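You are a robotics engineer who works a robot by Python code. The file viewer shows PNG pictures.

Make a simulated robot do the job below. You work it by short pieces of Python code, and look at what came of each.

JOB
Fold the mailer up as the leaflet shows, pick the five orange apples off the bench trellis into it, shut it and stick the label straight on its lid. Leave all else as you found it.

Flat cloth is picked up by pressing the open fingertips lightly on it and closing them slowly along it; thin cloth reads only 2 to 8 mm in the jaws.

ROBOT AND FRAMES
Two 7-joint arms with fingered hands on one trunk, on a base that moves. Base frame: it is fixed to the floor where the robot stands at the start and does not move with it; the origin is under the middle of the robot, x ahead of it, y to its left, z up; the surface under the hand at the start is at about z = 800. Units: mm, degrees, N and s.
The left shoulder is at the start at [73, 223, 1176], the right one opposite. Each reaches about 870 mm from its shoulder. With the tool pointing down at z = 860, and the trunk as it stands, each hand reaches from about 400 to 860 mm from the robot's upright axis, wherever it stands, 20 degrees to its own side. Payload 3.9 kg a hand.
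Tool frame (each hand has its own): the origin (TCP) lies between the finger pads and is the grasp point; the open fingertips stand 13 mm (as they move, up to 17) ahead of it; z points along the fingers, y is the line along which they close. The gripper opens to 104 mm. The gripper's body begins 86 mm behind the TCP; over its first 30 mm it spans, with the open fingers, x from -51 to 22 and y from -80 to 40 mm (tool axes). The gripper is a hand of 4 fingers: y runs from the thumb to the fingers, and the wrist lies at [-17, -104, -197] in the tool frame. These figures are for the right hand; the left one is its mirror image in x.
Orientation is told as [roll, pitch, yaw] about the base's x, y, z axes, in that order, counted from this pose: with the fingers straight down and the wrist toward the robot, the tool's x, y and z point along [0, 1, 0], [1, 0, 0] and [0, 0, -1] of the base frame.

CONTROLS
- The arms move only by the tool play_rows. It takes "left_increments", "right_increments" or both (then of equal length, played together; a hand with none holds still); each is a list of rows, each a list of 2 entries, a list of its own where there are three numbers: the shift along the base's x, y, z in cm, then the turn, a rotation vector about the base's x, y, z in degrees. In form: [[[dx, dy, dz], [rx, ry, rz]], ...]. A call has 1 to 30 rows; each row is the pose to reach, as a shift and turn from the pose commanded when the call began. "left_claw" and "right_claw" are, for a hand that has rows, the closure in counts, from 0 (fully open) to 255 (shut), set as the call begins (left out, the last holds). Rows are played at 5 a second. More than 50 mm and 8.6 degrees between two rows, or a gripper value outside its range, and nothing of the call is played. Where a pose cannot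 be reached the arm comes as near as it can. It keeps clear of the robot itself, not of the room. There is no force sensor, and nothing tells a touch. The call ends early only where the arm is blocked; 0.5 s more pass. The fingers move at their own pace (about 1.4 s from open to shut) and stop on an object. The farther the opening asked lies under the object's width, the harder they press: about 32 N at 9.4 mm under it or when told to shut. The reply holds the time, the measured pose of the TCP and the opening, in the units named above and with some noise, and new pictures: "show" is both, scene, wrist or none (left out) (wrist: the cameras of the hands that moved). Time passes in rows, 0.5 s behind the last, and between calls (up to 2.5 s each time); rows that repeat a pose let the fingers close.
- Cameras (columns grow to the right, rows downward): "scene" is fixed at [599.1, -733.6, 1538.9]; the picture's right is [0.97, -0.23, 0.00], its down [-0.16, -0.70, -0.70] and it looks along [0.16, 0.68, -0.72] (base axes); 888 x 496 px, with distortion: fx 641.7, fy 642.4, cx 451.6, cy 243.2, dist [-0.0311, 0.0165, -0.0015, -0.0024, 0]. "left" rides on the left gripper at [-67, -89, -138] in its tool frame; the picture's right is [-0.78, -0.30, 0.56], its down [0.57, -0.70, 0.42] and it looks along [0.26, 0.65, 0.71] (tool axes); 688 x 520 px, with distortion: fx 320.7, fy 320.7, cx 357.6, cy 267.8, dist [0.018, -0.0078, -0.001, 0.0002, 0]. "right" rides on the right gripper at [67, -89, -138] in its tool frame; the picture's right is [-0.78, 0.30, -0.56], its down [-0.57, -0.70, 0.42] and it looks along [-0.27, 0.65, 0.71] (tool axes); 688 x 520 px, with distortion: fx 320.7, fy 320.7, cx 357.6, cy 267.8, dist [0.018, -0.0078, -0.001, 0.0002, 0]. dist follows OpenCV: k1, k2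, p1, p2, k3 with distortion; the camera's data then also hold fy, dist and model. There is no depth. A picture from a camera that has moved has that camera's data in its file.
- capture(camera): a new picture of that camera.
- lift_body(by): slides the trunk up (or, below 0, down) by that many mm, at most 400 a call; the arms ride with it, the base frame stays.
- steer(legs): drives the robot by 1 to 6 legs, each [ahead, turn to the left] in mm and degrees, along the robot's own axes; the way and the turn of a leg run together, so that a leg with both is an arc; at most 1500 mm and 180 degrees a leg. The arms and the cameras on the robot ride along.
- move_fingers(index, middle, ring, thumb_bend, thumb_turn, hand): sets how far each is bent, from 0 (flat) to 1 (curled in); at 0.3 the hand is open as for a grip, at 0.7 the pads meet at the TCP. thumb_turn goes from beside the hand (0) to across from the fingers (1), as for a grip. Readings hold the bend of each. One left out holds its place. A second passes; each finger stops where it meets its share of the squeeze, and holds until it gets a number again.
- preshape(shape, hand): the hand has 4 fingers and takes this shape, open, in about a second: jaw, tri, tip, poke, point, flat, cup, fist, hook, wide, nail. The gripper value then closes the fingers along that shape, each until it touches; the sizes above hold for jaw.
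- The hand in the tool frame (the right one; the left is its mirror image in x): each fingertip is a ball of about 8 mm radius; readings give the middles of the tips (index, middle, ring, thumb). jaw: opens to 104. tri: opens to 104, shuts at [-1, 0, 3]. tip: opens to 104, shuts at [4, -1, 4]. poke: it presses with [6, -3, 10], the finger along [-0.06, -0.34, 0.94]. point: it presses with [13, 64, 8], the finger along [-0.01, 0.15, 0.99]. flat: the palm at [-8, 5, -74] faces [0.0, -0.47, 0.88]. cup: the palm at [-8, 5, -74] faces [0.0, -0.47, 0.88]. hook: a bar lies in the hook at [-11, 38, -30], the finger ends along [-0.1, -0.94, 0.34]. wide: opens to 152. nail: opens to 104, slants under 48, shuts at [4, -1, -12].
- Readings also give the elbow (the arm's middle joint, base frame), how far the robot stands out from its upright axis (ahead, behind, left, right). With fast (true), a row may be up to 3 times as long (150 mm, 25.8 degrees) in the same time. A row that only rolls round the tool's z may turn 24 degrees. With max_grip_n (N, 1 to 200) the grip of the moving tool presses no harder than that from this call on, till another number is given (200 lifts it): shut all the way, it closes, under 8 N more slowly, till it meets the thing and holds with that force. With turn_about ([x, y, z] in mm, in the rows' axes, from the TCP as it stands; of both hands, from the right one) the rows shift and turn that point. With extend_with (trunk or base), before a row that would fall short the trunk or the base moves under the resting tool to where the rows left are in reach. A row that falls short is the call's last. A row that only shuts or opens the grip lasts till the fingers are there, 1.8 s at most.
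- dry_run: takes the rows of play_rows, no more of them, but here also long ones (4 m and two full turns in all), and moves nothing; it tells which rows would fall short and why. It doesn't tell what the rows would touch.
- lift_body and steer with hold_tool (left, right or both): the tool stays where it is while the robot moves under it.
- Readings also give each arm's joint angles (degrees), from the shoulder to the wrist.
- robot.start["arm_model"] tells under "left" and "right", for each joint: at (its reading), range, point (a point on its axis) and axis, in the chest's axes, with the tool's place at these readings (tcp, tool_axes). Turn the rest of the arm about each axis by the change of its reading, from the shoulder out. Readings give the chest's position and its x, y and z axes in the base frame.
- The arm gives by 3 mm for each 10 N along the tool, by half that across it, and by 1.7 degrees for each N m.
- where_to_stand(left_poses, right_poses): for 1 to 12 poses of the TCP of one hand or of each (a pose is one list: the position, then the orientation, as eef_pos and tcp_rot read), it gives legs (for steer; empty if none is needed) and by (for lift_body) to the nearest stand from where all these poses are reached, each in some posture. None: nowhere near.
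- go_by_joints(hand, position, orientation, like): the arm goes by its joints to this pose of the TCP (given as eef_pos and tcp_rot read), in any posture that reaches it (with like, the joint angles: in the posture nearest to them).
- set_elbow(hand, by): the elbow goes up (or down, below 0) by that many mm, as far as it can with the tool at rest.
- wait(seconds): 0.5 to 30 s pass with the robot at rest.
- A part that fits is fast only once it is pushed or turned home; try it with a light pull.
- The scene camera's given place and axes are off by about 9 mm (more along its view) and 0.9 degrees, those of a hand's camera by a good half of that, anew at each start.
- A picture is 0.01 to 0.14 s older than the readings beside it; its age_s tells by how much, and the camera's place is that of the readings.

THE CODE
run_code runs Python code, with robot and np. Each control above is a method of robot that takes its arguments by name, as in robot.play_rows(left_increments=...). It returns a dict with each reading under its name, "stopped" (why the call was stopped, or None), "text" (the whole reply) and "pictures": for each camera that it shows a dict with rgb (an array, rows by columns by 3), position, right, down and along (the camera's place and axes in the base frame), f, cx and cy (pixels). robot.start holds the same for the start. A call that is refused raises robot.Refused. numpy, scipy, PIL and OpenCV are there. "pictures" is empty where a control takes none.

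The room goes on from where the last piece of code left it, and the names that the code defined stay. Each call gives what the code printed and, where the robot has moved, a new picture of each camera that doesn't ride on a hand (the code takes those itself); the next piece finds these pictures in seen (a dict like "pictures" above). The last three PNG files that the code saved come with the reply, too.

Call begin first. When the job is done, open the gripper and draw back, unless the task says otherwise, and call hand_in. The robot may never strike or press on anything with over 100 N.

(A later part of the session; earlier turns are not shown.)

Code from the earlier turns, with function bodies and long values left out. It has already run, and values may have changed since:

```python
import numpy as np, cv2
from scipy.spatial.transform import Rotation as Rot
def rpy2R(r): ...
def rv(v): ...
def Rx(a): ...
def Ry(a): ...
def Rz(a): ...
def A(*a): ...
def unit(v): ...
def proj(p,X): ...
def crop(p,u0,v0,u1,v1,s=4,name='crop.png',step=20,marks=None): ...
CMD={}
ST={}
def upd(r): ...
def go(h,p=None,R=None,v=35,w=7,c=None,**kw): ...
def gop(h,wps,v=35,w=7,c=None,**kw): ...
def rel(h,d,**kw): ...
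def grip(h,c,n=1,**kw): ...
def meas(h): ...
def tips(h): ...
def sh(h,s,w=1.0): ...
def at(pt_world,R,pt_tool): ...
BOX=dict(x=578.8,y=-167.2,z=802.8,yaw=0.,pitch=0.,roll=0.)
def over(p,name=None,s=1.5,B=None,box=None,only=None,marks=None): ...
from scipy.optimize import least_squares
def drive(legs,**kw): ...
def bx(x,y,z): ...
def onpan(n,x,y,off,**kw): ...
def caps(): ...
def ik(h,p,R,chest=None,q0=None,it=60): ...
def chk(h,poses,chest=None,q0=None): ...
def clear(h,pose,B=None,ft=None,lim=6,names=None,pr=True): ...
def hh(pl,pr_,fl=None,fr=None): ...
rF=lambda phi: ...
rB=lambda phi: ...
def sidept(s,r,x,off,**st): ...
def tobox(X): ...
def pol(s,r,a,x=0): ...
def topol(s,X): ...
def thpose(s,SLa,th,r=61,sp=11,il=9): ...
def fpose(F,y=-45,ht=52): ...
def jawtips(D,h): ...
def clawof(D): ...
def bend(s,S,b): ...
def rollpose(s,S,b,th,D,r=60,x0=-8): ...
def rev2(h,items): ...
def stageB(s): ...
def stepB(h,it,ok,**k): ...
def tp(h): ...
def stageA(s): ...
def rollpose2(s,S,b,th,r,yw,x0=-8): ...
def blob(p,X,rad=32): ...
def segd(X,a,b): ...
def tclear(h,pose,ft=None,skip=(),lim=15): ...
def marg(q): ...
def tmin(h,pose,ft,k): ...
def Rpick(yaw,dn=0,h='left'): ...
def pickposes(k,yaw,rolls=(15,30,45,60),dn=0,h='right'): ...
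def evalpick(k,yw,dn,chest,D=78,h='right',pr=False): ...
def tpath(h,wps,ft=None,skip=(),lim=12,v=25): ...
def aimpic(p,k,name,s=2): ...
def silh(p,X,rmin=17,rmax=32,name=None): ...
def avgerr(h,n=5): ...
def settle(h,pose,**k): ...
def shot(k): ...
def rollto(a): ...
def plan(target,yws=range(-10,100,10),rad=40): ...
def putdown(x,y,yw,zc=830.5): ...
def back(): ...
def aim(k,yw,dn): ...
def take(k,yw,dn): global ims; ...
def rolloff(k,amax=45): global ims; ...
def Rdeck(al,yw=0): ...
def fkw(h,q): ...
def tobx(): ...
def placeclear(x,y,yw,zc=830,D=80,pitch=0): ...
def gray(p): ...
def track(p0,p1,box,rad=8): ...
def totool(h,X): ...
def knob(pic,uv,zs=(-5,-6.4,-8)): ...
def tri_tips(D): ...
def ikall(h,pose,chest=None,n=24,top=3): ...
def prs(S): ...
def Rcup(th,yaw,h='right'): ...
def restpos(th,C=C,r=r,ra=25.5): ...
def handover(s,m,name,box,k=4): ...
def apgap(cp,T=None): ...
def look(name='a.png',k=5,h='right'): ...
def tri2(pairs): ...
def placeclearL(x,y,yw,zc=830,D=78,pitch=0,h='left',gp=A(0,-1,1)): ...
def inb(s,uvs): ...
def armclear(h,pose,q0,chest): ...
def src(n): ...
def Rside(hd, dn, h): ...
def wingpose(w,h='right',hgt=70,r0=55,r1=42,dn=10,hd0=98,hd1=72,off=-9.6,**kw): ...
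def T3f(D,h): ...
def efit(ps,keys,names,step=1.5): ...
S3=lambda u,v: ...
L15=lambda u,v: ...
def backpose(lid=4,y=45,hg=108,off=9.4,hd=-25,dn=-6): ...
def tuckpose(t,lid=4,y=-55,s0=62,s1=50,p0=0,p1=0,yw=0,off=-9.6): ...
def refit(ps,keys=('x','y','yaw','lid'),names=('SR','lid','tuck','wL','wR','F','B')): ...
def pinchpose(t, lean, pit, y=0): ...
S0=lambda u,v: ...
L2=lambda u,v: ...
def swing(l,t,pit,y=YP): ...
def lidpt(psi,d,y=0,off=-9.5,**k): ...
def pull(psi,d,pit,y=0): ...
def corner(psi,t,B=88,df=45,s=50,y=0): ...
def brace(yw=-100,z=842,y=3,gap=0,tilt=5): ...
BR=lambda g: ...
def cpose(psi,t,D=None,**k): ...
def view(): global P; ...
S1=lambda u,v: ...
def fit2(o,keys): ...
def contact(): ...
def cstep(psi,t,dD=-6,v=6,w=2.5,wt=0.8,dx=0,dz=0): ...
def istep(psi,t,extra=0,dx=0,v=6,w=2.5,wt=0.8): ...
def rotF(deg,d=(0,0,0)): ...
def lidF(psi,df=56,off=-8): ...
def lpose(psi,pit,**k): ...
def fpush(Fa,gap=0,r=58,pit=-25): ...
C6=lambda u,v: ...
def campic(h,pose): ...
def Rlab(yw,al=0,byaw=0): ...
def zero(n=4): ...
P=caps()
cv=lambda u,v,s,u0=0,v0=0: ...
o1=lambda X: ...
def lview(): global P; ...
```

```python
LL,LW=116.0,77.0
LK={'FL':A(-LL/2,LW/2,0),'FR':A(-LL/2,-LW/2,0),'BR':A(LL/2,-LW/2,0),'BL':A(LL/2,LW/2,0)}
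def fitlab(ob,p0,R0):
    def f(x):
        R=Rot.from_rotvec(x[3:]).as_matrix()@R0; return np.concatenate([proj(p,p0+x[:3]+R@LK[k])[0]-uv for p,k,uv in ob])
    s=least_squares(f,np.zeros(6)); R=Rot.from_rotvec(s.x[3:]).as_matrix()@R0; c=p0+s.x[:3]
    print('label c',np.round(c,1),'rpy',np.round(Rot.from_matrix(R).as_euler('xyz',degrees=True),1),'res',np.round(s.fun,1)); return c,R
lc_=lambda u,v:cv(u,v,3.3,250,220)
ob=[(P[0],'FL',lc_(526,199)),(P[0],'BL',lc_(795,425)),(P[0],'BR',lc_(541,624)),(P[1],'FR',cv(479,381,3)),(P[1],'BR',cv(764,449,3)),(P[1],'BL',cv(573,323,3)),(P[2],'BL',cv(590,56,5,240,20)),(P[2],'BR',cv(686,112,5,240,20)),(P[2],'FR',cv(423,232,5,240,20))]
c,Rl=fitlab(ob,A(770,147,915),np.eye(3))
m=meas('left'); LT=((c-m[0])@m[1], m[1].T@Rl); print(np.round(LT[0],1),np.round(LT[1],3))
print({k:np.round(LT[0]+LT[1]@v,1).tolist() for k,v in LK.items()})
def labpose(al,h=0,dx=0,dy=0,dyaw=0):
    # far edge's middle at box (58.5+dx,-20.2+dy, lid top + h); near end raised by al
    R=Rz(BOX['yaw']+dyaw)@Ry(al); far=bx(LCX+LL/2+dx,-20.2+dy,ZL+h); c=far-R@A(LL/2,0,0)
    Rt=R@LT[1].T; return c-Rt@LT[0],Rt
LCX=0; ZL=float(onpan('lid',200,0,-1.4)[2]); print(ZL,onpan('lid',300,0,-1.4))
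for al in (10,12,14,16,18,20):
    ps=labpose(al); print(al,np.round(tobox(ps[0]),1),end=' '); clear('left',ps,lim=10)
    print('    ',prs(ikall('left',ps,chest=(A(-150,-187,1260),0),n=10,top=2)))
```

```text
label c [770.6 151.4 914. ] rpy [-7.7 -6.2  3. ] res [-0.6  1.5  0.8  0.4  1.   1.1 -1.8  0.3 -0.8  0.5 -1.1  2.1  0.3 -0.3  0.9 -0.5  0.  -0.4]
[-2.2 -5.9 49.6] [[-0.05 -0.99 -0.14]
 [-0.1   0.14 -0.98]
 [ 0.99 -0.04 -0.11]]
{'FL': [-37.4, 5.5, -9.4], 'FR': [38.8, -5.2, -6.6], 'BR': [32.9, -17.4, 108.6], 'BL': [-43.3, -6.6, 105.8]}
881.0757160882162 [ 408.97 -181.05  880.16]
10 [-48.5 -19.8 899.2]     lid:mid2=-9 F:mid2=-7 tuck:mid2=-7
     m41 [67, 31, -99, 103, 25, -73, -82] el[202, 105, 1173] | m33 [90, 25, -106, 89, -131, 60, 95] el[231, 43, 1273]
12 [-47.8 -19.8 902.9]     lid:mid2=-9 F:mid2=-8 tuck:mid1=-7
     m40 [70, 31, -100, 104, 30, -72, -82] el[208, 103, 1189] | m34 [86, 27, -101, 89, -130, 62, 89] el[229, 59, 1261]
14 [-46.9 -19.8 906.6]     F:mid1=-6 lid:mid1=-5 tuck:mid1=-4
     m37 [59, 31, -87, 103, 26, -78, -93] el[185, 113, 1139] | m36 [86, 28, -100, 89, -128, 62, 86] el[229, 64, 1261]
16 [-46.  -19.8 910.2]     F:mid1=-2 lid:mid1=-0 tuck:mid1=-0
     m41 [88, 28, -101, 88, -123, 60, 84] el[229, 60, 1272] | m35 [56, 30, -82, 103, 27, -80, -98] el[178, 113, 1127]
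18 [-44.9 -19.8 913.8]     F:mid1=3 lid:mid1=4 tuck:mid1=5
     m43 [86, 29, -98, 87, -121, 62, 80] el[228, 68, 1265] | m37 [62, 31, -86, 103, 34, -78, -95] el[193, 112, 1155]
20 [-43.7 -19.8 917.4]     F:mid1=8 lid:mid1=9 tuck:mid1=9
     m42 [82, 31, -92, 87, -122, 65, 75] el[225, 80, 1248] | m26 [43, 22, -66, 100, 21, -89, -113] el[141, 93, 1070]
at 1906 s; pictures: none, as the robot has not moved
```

```python
gop('right',[(A(650,-200,980),rpy2R([0,-25,25])),(A(580,-420,1000),rpy2R([0,-10,40]))])
sh('right','tip'); grip('right',clawof(46),n=4); upd(robot.wait(seconds=1)); print(ST['right_fingertips'])
TR=np.array(ST['right_fingertips'],float)
def rpress(xb,zb,lean=0,yc=-20.2,dyaw=0):
    a,b=TR[0],TR[3]; u=unit(a-b); mid=(a+b)/2
    # tool frame whose y runs thumb->index
    z=unit(A(0,0,1)-u*u[2]); Q=np.array([np.cross(u,z),u,z]).T
    R=Rz(BOX['yaw']+dyaw)@Ry(-lean)@rpy2R([0,0,90])@Q.T
    return at(bx(xb,yc,zb),R,mid)
pl=labpose(19)
for cx in (-60,-100,-140):
    ch=(A(cx,-187,1260),0); q,e,a,el,wr=ik('left',*pl,chest=ch,q0=A(62,31,-86,103,34,-78,-95)); print(cx,'L',np.round(q),round(e),round(marg(q)),np.round(el))
    for lean in (0,10,20):
        pr=rpress(46,894,lean); q,e,a,el,wr=ik('right',*pr,chest=ch); print('   R',lean,np.round(q),round(e),round(marg(q)),np.round(el),np.round(wr),hh(pl,pr))
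```

```text
R p=[ 578.23 -419.99 1001.  ] rpy=[ -0.1 -10.   40.1] err=[-1.77  0.01  1.  ] aerr=0.1 gap=101.2 j=[103, 90, -136, 118, 25, 1, 66] elb=[228, -660, 1364] t=1909.2
tip [0.32, 0.93, 0.95, 0.3, 0.98] [[12.0, 58.5, 2.9], [-11.2, -4.3, -45.9], [-29.7, -6.5, -53.2], [0.5, -59.0, 1.5]]
  R p=[ 578.46 -419.65 1000.6 ] rpy=[-0.1 -9.8 40. ] err=[-1.54  0.35  0.6 ] aerr=0.2 gap=30.6 j=[103, 89, -137, 118, 25, 1, 66] elb=[228, -660, 1364] t=1913.2
[[9.2, 21.1, 3.0], [-11.1, -3.3, -45.5], [-30.5, -7.3, -54.8], [0.1, -23.6, 2.1]]
-60 L [ 67.  34. -96. 119.  34. -83. -80.] 0 25 [ 290.  120. 1180.]
   R 0 [  81.   45. -111.   75.  -28.   27.  106.] 0 36 [ 295. -524. 1260.] [ 512. -316. 1091.] L.th3-R.th1=58
   R 10 [  91.   46. -125.   92.   14.    6.   66.] 0 22 [ 296. -520. 1303.] [ 478. -314. 1088.] L.palm-R.cam=44
   R 20 [  76.   53. -106.  102.   29.  -13.   31.] 0 41 [ 272. -565. 1250.] [ 445. -312. 1079.] L.palm-R.cam=27
-100 L [ 67.  34. -93. 113.  35. -80. -86.] 0 31 [ 251.  118. 1179.]
   R 0 [  77.   39. -105.   61.  -31.   35.  106.] 0 42 [ 261. -503. 1234.] [ 512. -316. 1091.] L.th3-R.th1=58
   R 10 [  85.   43. -117.   76.  -13.   17.   90.] 0 30 [ 261. -512. 1271.] [ 478. -314. 1088.] L.palm-R.cam=44
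   R 20 [  83.   47. -114.   92.   28.   -4.   39.] 0 33 [ 251. -534. 1269.] [ 445. -312. 1079.] L.palm-R.cam=27
-140 L [ 67.  33. -91. 106.  38. -76. -91.] 0 38 [ 212.  111. 1178.]
   R 0 [  74.   31. -100.   44.  -32.   44.  102.] 0 42 [ 226. -468. 1208.] [ 512. -316. 1091.] L.th3-R.th1=58
   R 10 [  79.   38. -108.   60.  -24.   27.   96.] 0 39 [ 224. -495. 1236.] [ 478. -314. 1088.] L.palm-R.cam=44
   R 20 [  84.   41. -118.   77.   10.    7.   61.] 0 29 [ 223. -505. 1266.] [ 445. -312. 1079.] L.palm-R.cam=27
at 1914 s; pictures: scene
```

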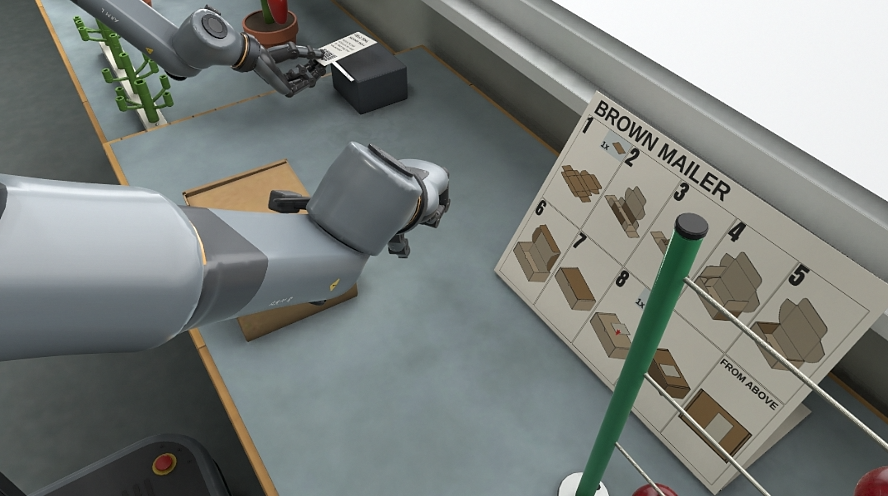

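```python
rel('left',(-10,0,55),v=12)
drive([[-143,0]]); zero(4)
h1=labpose(19,h=60); h2=labpose(19,h=30)
chk('left',[(A(520,0,975),Rlab(0,10)),h1,h2])
gop('left',[(A(520,0,980),Rlab(0,10)),h1,h2],v=15,w=3)
pr=rpress(60,950,0,yc=-80)
gop('right',[(A(520,-380,990),rpy2R([0,-5,60])),pr],v=25,w=6)
P=caps()
def lw(): m=meas('left'); return np.array([m[0]+m[1]@(LT[0]+LT[1]@v) for v in LK.values()])
def tgt(): return np.array([bx(LCX+v[0],-20.2+v[1],ZL) for v in LK.values()])
over(P[0],'l.png',1.5,marks=np.vstack([lw(),tgt()]),only=['lid','SL','SR','F']); over(P[1],'r.png',1.5,marks=np.vstack([lw(),tgt()]),only=['lid','SL','SR','F']); over(P[2],'s.png',3,box=(140,100,480,360),marks=np.vstack([lw(),tgt()]),only=['lid','SL','SR','F']);
```

```text
L p=[710.52 148.44 962.4 ] rpy=[-105.3   89.6   74.9] err=[ 1.52 -0.56 -0.3 ] aerr=0.4 gap=0.1 j=[63, 77, -102, 99, -6, -29, -65] elb=[266, 283, 1257] t=1915.8
robot (array([-118.39, -188.15, 1260.6 ]), np.float64(-0.03745328532171044))
left offset [ 1.1  1.8 -1.7] 0.27
right offset [ 2.3 -0.2 -1. ] 0.14
  l p=[520   0 975] q=[ 61  66 -89 116  20 -56 -87] e=0/0 elb=[ 157  254 1229] wrist=[ 345  -17 1112]
  l p=[ 427 -202  976] q=[ 79  37 -94 117  47 -78 -85] e=0/0 elb=[ 250  117 1244] wrist=[ 291 -219 1152]
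  l p=[ 427 -202  946] q=[ 76  36 -96 114  43 -77 -84] e=0/0 elb=[ 248  114 1223] wrist=[ 291 -219 1122]
  L p=[ 425.95 -203.03  945.4 ] rpy=[-14.2  63.8 159.2] err=[-0.92 -1.28 -0.21] aerr=0.2 gap=0.1 j=[84, 35, -103, 114, 47, -71, -78] elb=[257, 100, 1263] t=1925.6
  R p=[ 531.41 -267.06  952.8 ] rpy=[ 0.3 -1.3 75.9] err=[-1.54 -0.15  0.24] aerr=0.3 gap=30.6 j=[94, 43, -128, 67, 2, 38, 87] elb=[247, -505, 1313] t=1927.9
at 1928 s; pictures: scene, l.png, r.png, s.png
```

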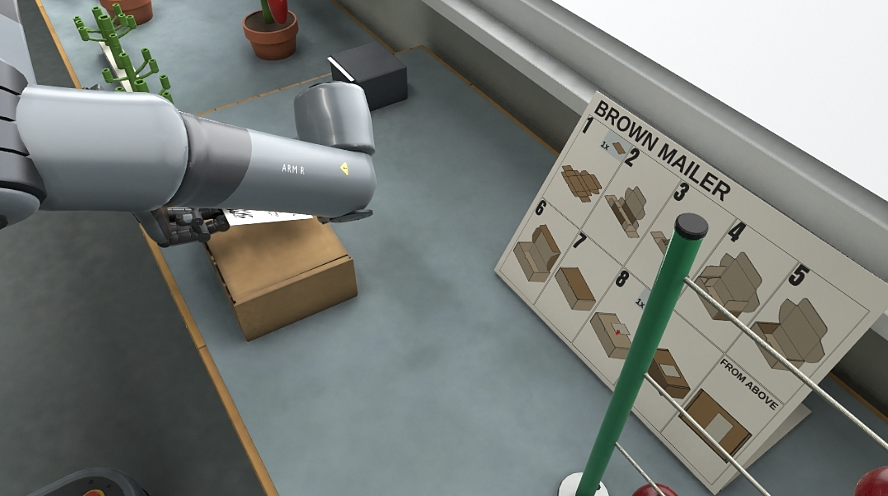

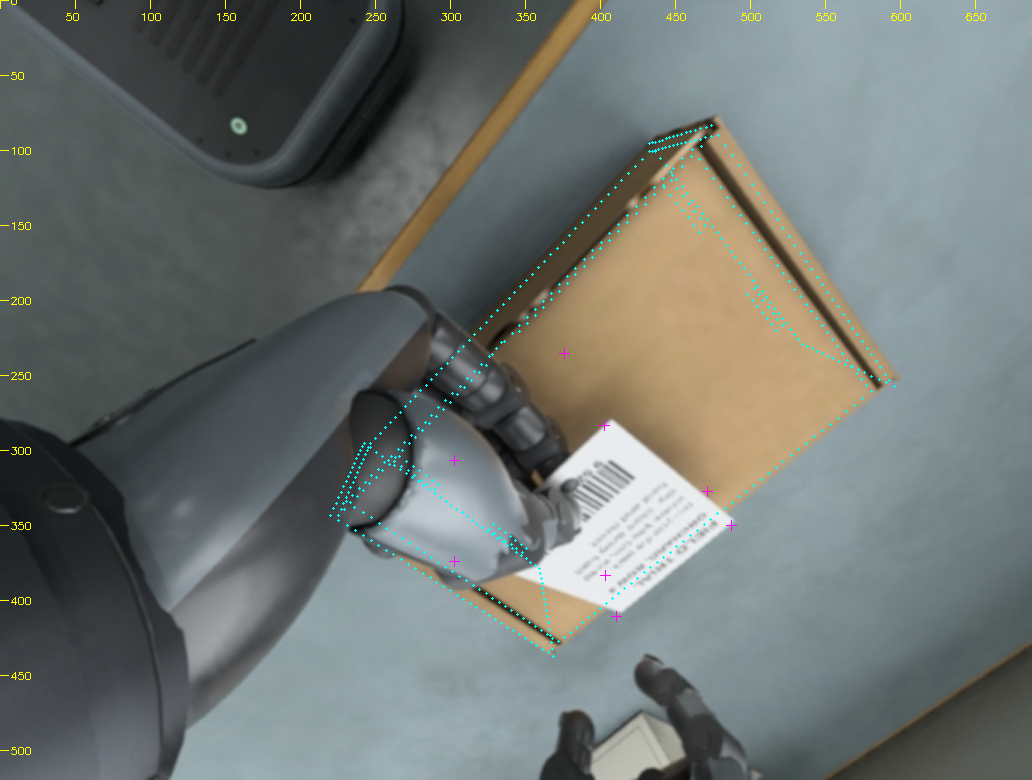

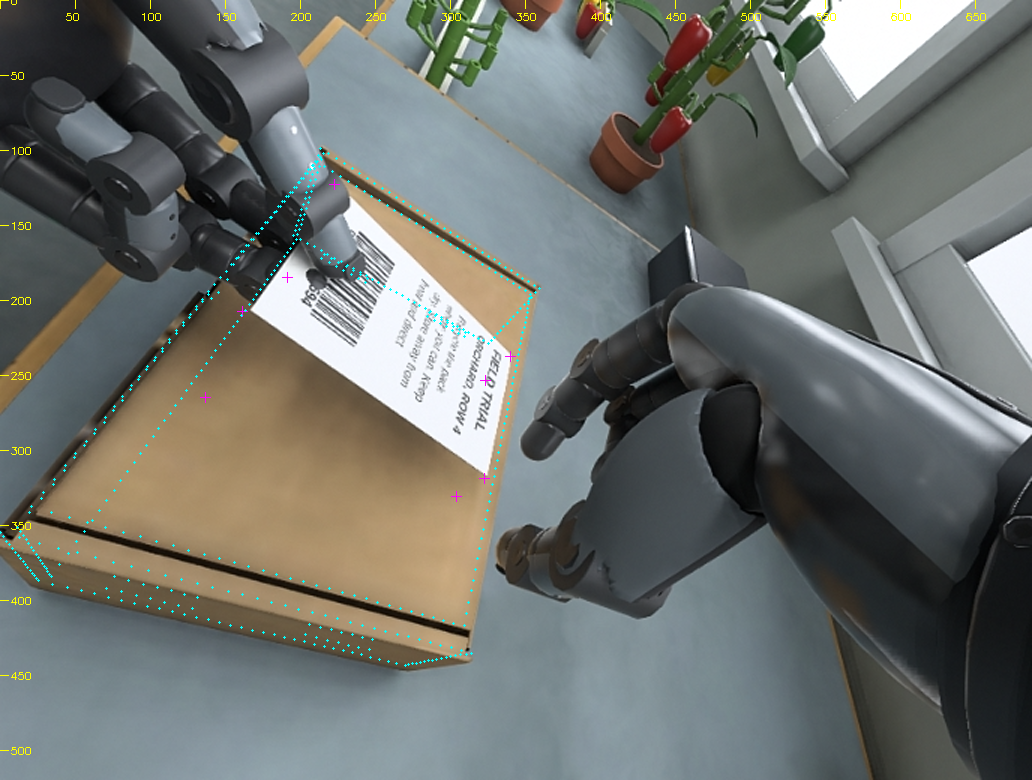

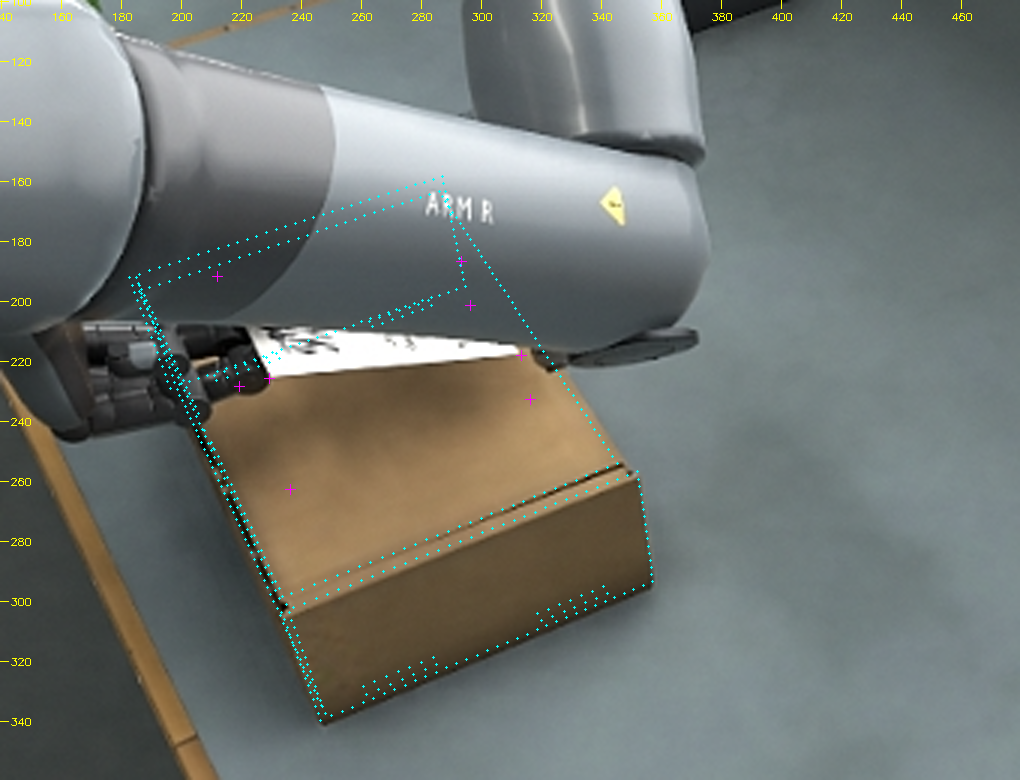

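```python
go('left',*labpose(19,h=10),v=6)
upd(robot.wait(seconds=0.5))
P=caps()
crop(P[0],320,60,620,450,2.6,'l.png',20); crop(P[1],0,80,380,460,2.7,'r.png',20);
```

```text
L p=[ 426.51 -203.23  926.6 ] rpy=[-14.1  63.8 159.2] err=[-0.36 -1.49  0.99] aerr=0.2 gap=0.1 j=[83, 34, -105, 112, 45, -70, -78] elb=[254, 94, 1252] t=1929.0
at 1930 s; pictures: scene, l.png, r.png
```

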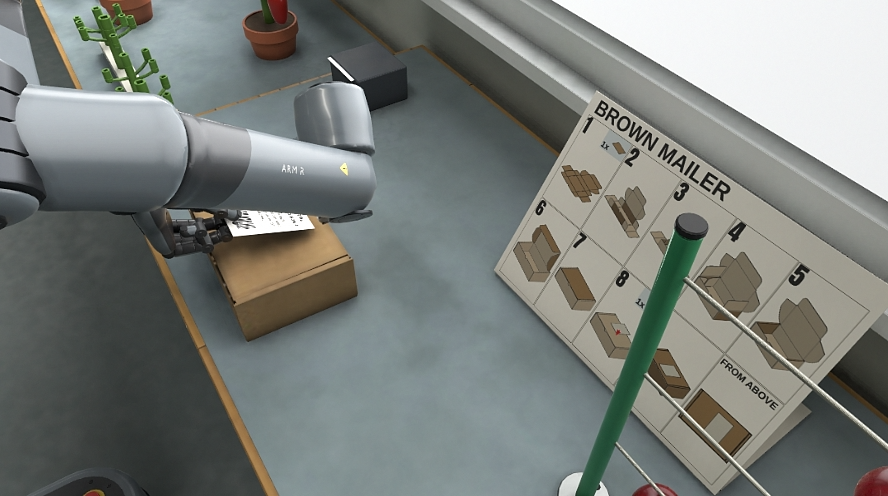

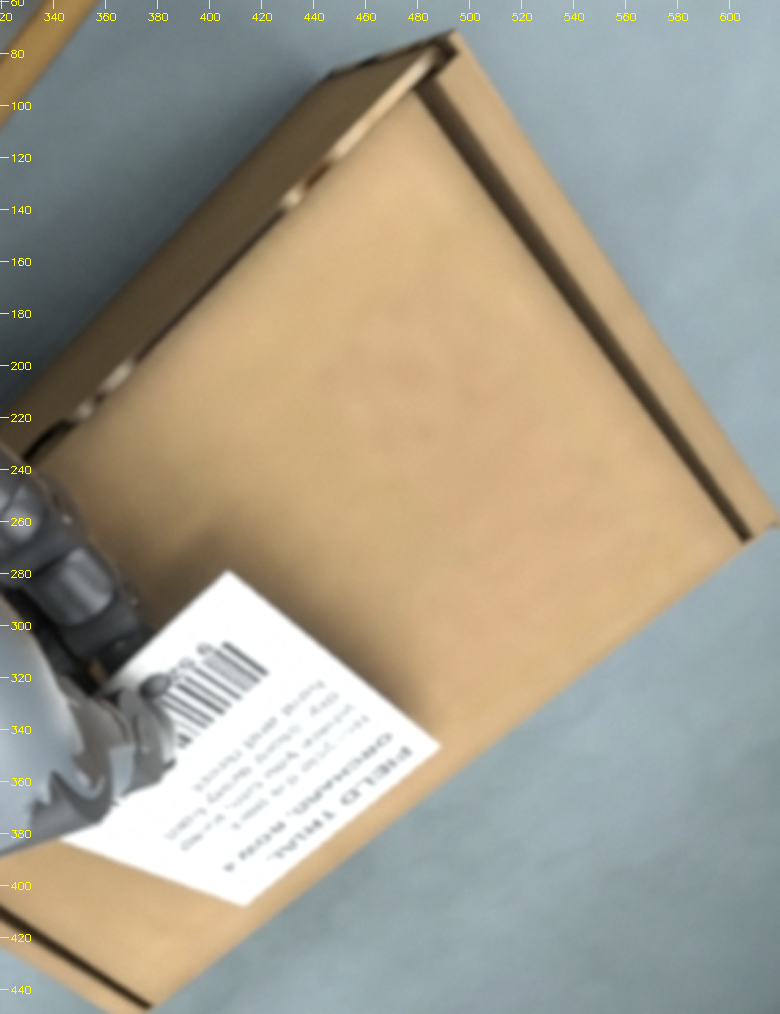

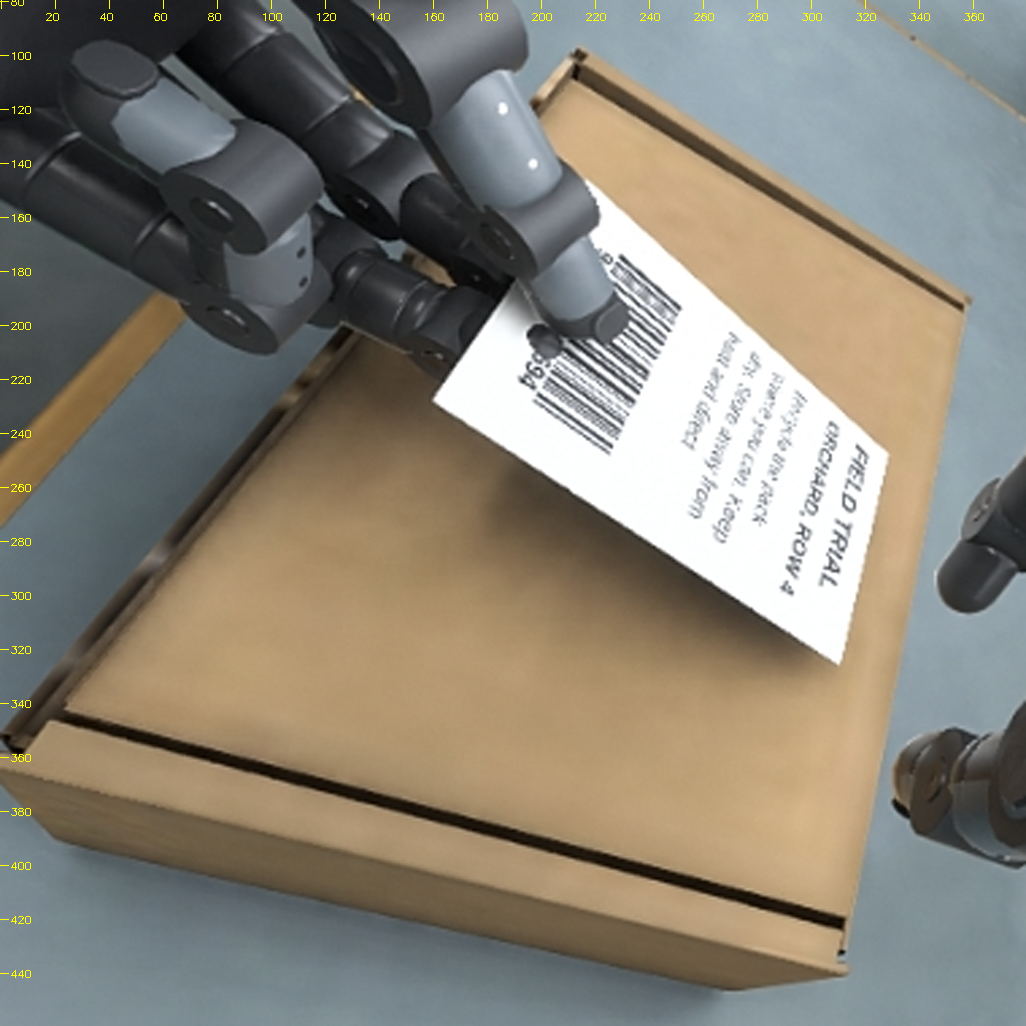

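```python
LDK={'FL':A(-80,114.8,0),'FR':A(-80,-114.8,0),'BR':A(80,-114.8,0),'BL':A(80,114.8,0)}
def pert(p,d):
    q=dict(p); Q=Rot.from_rotvec(d[3:]).as_matrix(); q['position']=p['position']+d[:3]
    for k in('right','down','along'): q[k]=Q@p[k]
    return q
def bundle(pics,lidob,labob,al0=19,h0=10,flat=False):
    n=len(pics); c0=bx(-1,0,ZL); 
    def unp(x):
        Rd=Rz(BOX['yaw']+x[3])@Ry(x[4]); cd=c0+x[:3]
        Rl=Rz(x[8])@Ry(al0+x[9])@Rx(x[10]); cl=A(0,-20,h0+58*np.sin(np.radians(al0)))+x[5:8]
        return Rd,cd,Rl,cl,[pert(pics[i],x[12+6*i:18+6*i]*A(1,1,1,.01745,.01745,.01745)) for i in range(n)]
    def f(x):
        Rd,cd,Rl,cl,Q=unp(x); sc=A(1+x[11]/160,1,1)
        r=[proj(Q[i],cd+Rd@(LDK[k]*sc))[0]-uv for i,k,uv in lidob]+[proj(Q[i],cd+Rd@(cl+Rl@LK[k]))[0]-uv for i,k,uv in labob]
        pr=[x[12:]*np.tile([.25,.25,.25,1.2,1.2,1.2],n),x[[2,4,11]]*A(.5,1,.3)]
        if flat: pr.append(A(cl[2]-0.3,al0+x[9],x[10])*20)
        return np.concatenate(r+pr)
    s=least_squares(f,np.zeros(12+6*n)); Rd,cd,Rl,cl,Q=unp(s.x)
    print('res',np.round(s.fun[:2*(len(lidob)+len(labob))],1))
    print('lid centre',np.round(cd,1),'yaw',round(BOX['yaw']+s.x[3],2),'pitch',round(s.x[4],2),'len',round(160+s.x[11],1))
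    print('label in lid: yaw',round(s.x[8],2),'tilt',round(al0+s.x[9],2),'roll',round(s.x[10],2),'centre',np.round(cl,1),{k:np.round(cl+Rl@v,1).tolist() for k,v in LK.items()})
    return Rd,cd,Rl,cl
cl_=lambda u,v:cv(u,v,2.6,320,60); cr_=lambda u,v:cv(u,v,2.7,0,80)
lidob=[(0,'FL',cl_(412,90)),(0,'BL',cl_(745,545)),(0,'BR',cl_(155,1003)),(1,'FL',cr_(572,78)),(1,'BL',cr_(964,310)),(1,'BR',cr_(846,917)),(1,'FR',cr_(63,708))]
labob=[(0,'FL',cl_(228,570)),(0,'BL',cl_(441,746)),(0,'BR',cl_(246,907)),(1,'FR',cr_(432,402)),(1,'BR',cr_(839,665)),(1,'BL',cr_(889,454))]
Rd,cd,Rl,cl=bundle(P[:2],lidob,labob)
```

```text
res [-0.2 -0.2 -0.3  0.6 -0.4  0.5 -0.3 -0.8 -0.6  0.8  0.  -0.4  0.5 -0.2 -0.1  0.3  0.9 -0.8  0.  -0.4 -0.8 -0.6  1.1  1.2 -0.2  0.5]
lid centre [ 470.9 -185.7  880.4] yaw -2.63 pitch -0.93 len 158.9
label in lid: yaw -0.17 tilt 20.58 roll -1.25 centre [  4.4 -19.8  31.4] {'FL': [-50.1, 18.9, 51.0], 'FR': [-49.7, -58.1, 52.6], 'BR': [58.9, -58.5, 11.8], 'BL': [58.5, 18.5, 10.3]}
at 1930 s; pictures: none, as the robot has not moved
```

```python
p,R=CMD['left']; far=cd+Rd@(cl+Rl@A(LL/2,0,0)); Q=rv(Rd@Rl@A(1,0,0)*1.2)
p2=far+Q@(p-far)+A(-0.5,0,0); R2=Q@R
go('left',p2+A(0,0,-6),R2,v=3,ok='all'); go('left',p2+A(0,0,-10.8),R2,v=1.5,ok='all')
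upd(robot.wait(seconds=0.5)); P=caps()
crop(P[0],320,60,640,470,2.5,'l.png',20); crop(P[1],0,80,380,460,2.7,'r.png',20);
```

```text
L p=[ 425.27 -202.57  918.9 ] rpy=[-16.8  63.5 156.5] err=[-1.12 -0.88 -0.74] aerr=0.2 gap=0.1 j=[82, 33, -106, 111, 44, -70, -78] elb=[255, 94, 1250] t=1930.3
  L p=[ 425.76 -202.96  915.4 ] rpy=[-16.6  63.6 156.6] err=[-0.63 -1.27  0.56] aerr=0.3 gap=0.1 j=[82, 32, -106, 111, 44, -70, -78] elb=[256, 92, 1244] t=1931.6
at 1932 s; pictures: scene, l.png, r.png
```

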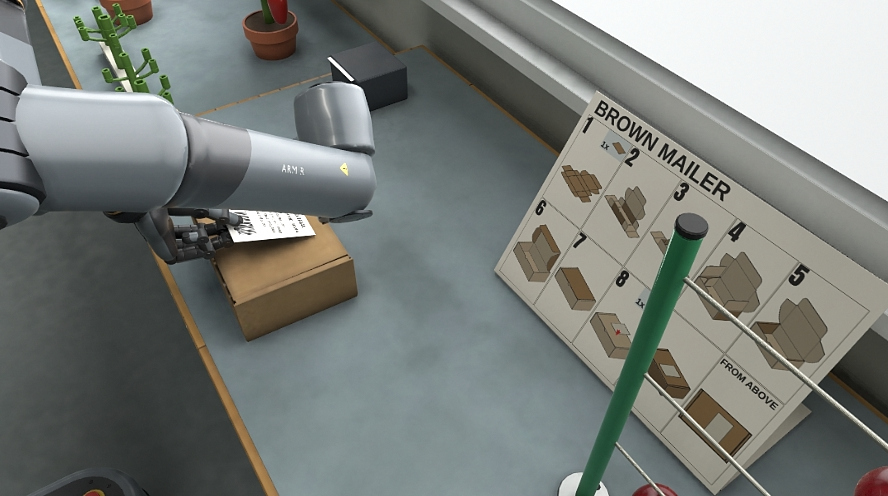

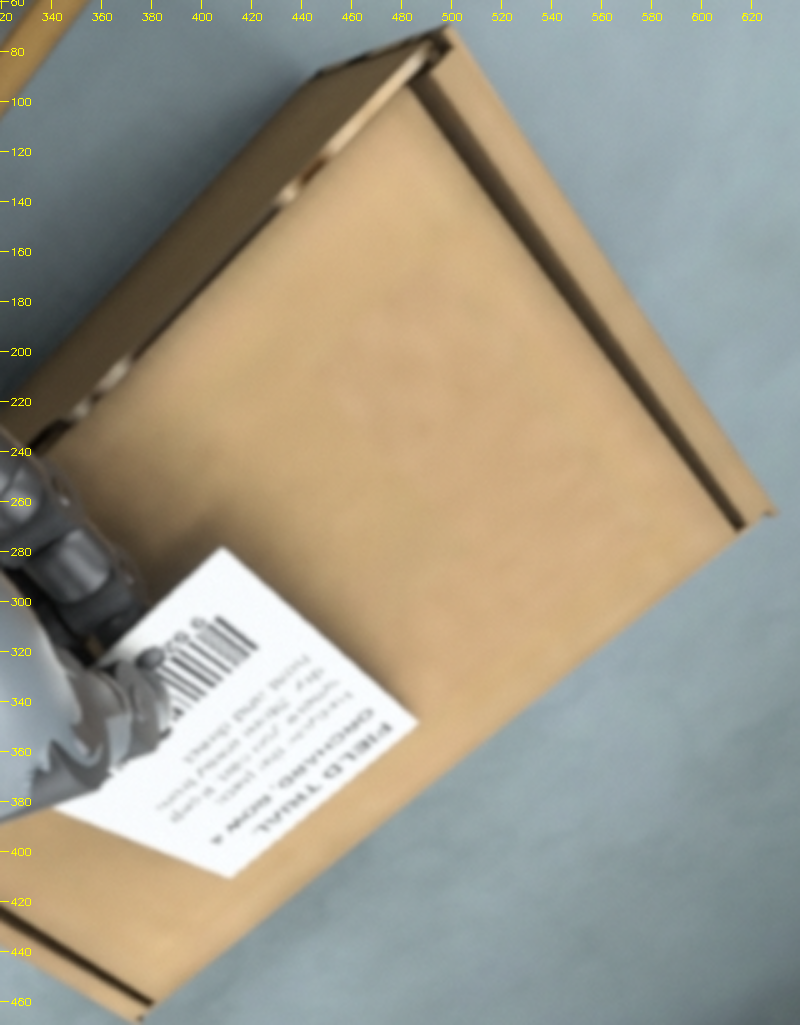

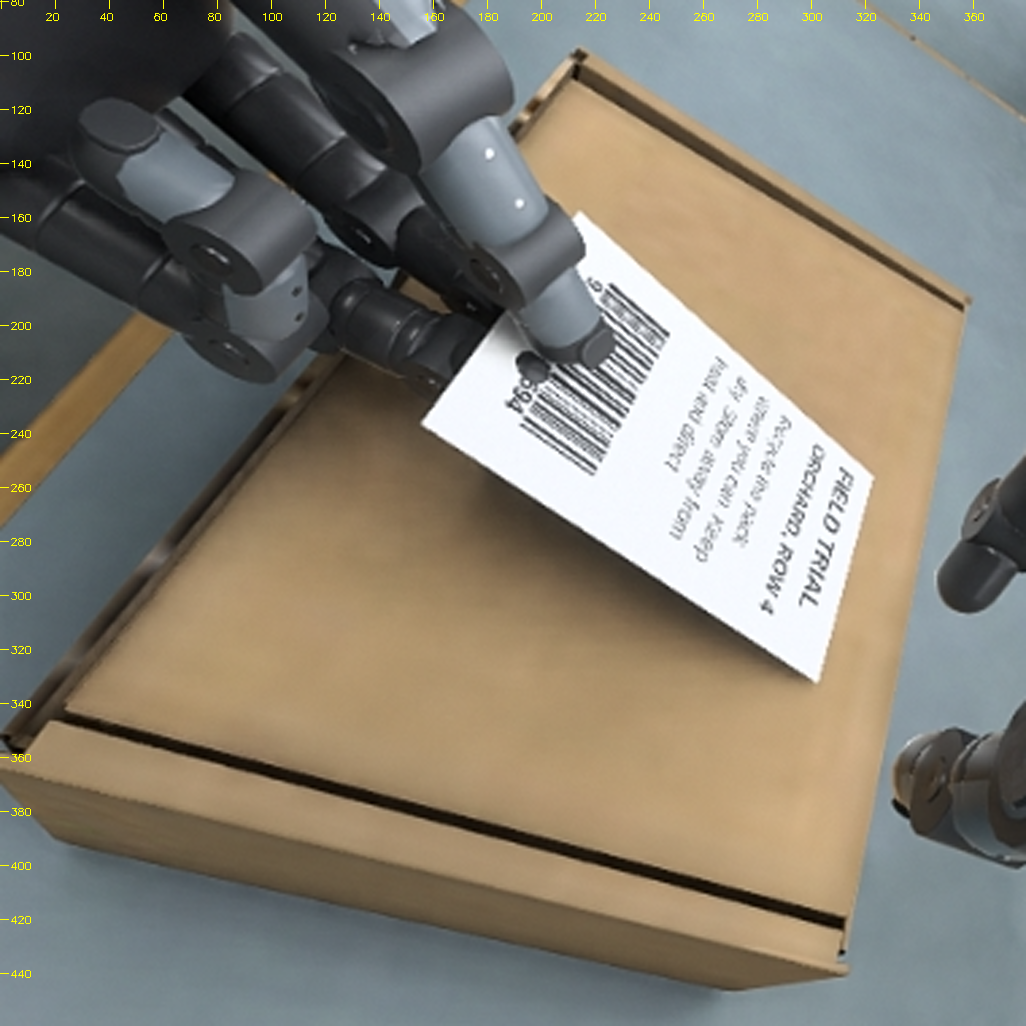

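```python
cl_=lambda u,v:cv(u,v,2.5,320,60)
lidob=[(0,'FL',cl_(405,87)),(0,'BL',cl_(737,534)),(0,'BR',cl_(156,1000)),(1,'FL',cr_(572,78)),(1,'BL',cr_(964,310)),(1,'BR',cr_(846,917)),(1,'FR',cr_(63,708))]
labob=[(0,'FL',cl_(222,546)),(0,'BL',cl_(419,722)),(0,'BR',cl_(232,879)),(1,'FR',cr_(421,424)),(1,'BR',cr_(817,683)),(1,'BL',cr_(874,477)),(1,'FL',cr_(579,211))]
Rd,cd,Rl,cl=bundle(P[:2],lidob,labob)
```

```text
res [-0.3 -0.3 -0.3  0.7 -0.   0.5 -0.1 -0.7 -0.7  0.8 -0.2 -0.3  0.5 -0.2  0.2  0.1  0.6 -0.6 -0.2 -0.5 -0.5 -0.4  1.1  1.   0.1  0.6 -0.4 -0.3]
lid centre [ 470.8 -186.1  880.6] yaw -2.59 pitch -0.83 len 158.6
label in lid: yaw -2.04 tilt 19.94 roll -1.82 centre [  4.3 -20.   19.8] {'FL': [-49.2, 20.4, 38.4], 'FR': [-51.1, -56.5, 40.7], 'BR': [57.9, -60.4, 1.1], 'BL': [59.8, 16.5, -1.2]}
at 1932 s; pictures: none, as the robot has not moved
```

```python
def corr(dyaw,droll,d):
    p,R=CMD['left']; far=cd+Rd@(cl+Rl@A(LL/2,0,0)); Q=Rz(dyaw)@rv(Rd@Rl@A(1,0,0)*droll)
    return far+Q@(p-far)+Rd@A(*d),Q@R
rel('left',(0,0,2.5),v=1.5,ok='all')
upd(robot.wait(seconds=0.5)); P1=caps()
crop(P1[0],320,60,640,470,2.5,'l.png',20); crop(P1[1],0,80,380,460,2.7,'r.png',20);
```

```text
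L p=[ 425.66 -202.07  917.4 ] rpy=[-16.6  63.6 156.6] err=[-0.73 -0.39  0.06] aerr=0.3 gap=0.1 j=[82, 33, -106, 111, 44, -70, -78] elb=[257, 90, 1247] t=1932.6
at 1933 s; pictures: scene, l.png, r.png
```

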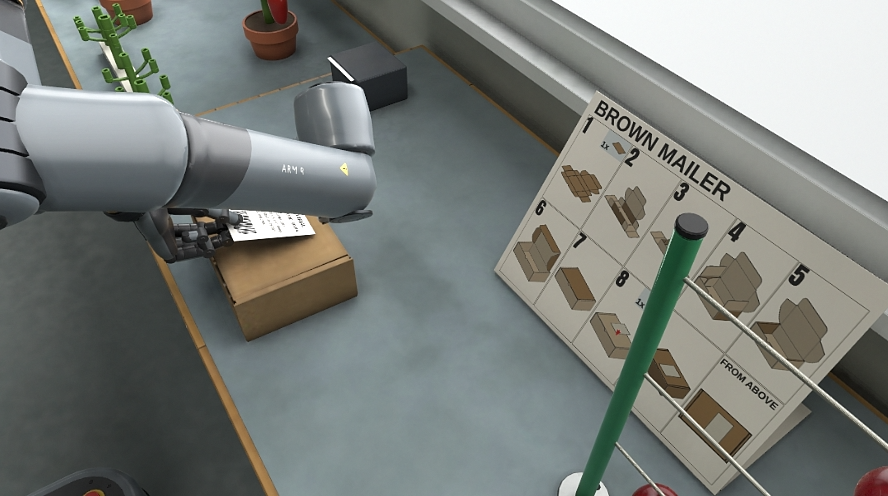

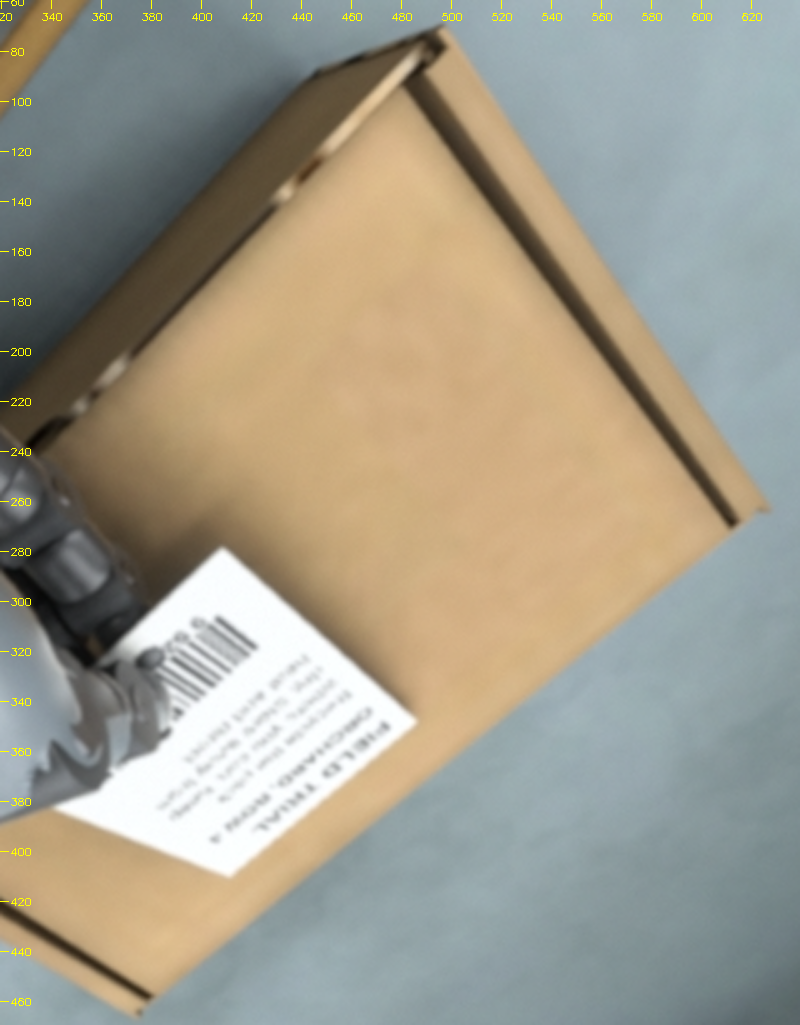

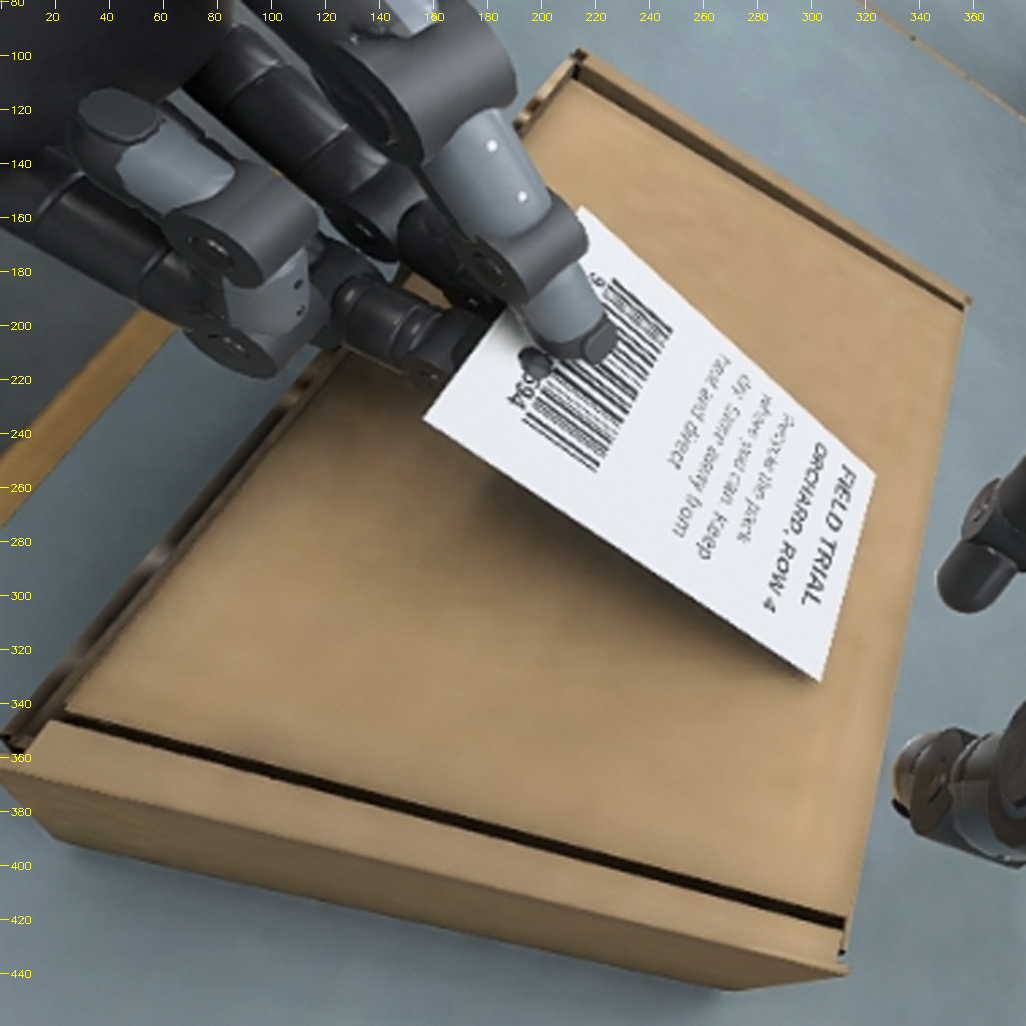

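```python
P=P1
RL=[(1,'FL',cr_(572,78)),(1,'BL',cr_(964,310)),(1,'BR',cr_(846,917)),(1,'FR',cr_(63,708))]
lidob=[(0,'FL',cl_(401,86)),(0,'BL',cl_(730,530)),(0,'BR',cl_(155,993))]+RL
labob=[(0,'FL',cl_(222,546)),(0,'BL',cl_(417,721)),(0,'BR',cl_(231,878)),(1,'FR',cr_(423,418)),(1,'BR',cr_(821,682)),(1,'BL',cr_(876,474)),(1,'FL',cr_(581,206))]
Rd,cd,Rl,cl=bundle(P[:2],lidob,labob)
rel('left',(0,0,1.5),v=1.5,ok='all')
e=Rot.from_matrix(Rl).as_euler('xyz',degrees=True); far=cl+Rl@A(LL/2,0,0); print(e,far)
go('left',*corr(-e[2],-e[0],(58.3-far[0],-20.2-far[1],0)),v=1.5,w=0.7,ok='all')
upd(robot.wait(seconds=0.5)); P=caps()
crop(P[0],320,60,640,470,2.5,'l.png',20); crop(P[1],0,80,380,460,2.7,'r.png',20);
```

```text
res [-0.3 -0.2 -0.2  0.6 -0.2  0.4 -0.2 -0.7 -0.7  0.8 -0.1 -0.3  0.5 -0.2  0.1  0.1  0.7 -0.7 -0.1 -0.3 -0.5 -0.2  0.9  0.8  0.2  0.9 -0.4 -0.5]
lid centre [ 470.4 -185.8  880.7] yaw -2.59 pitch -0.77 len 158.6
label in lid: yaw -2.06 tilt 20.17 roll -2.12 centre [  4.4 -20.3  22. ] {'FL': [-49.1, 20.2, 40.7], 'FR': [-50.9, -56.8, 43.3], 'BR': [57.9, -60.7, 3.3], 'BL': [59.7, 16.2, 0.7]}
  L p=[ 427.18 -203.16  918.1 ] rpy=[-16.6  63.6 156.6] err=[ 0.79 -1.47 -0.74] aerr=0.3 gap=0.1 j=[82, 33, -106, 111, 44, -70, -78] elb=[257, 91, 1247] t=1933.6
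[-2.12 20.17 -2.06] [ 58.82 -22.23   2.  ]
  L p=[ 426.99 -204.26  919.  ] rpy=[-21.   62.8 154. ] err=[ 1.28 -0.98  0.14] aerr=0.1 gap=0.1 j=[83, 30, -105, 110, 46, -73, -78] elb=[259, 81, 1247] t=1934.7
at 1935 s; pictures: scene, l.png, r.png
```

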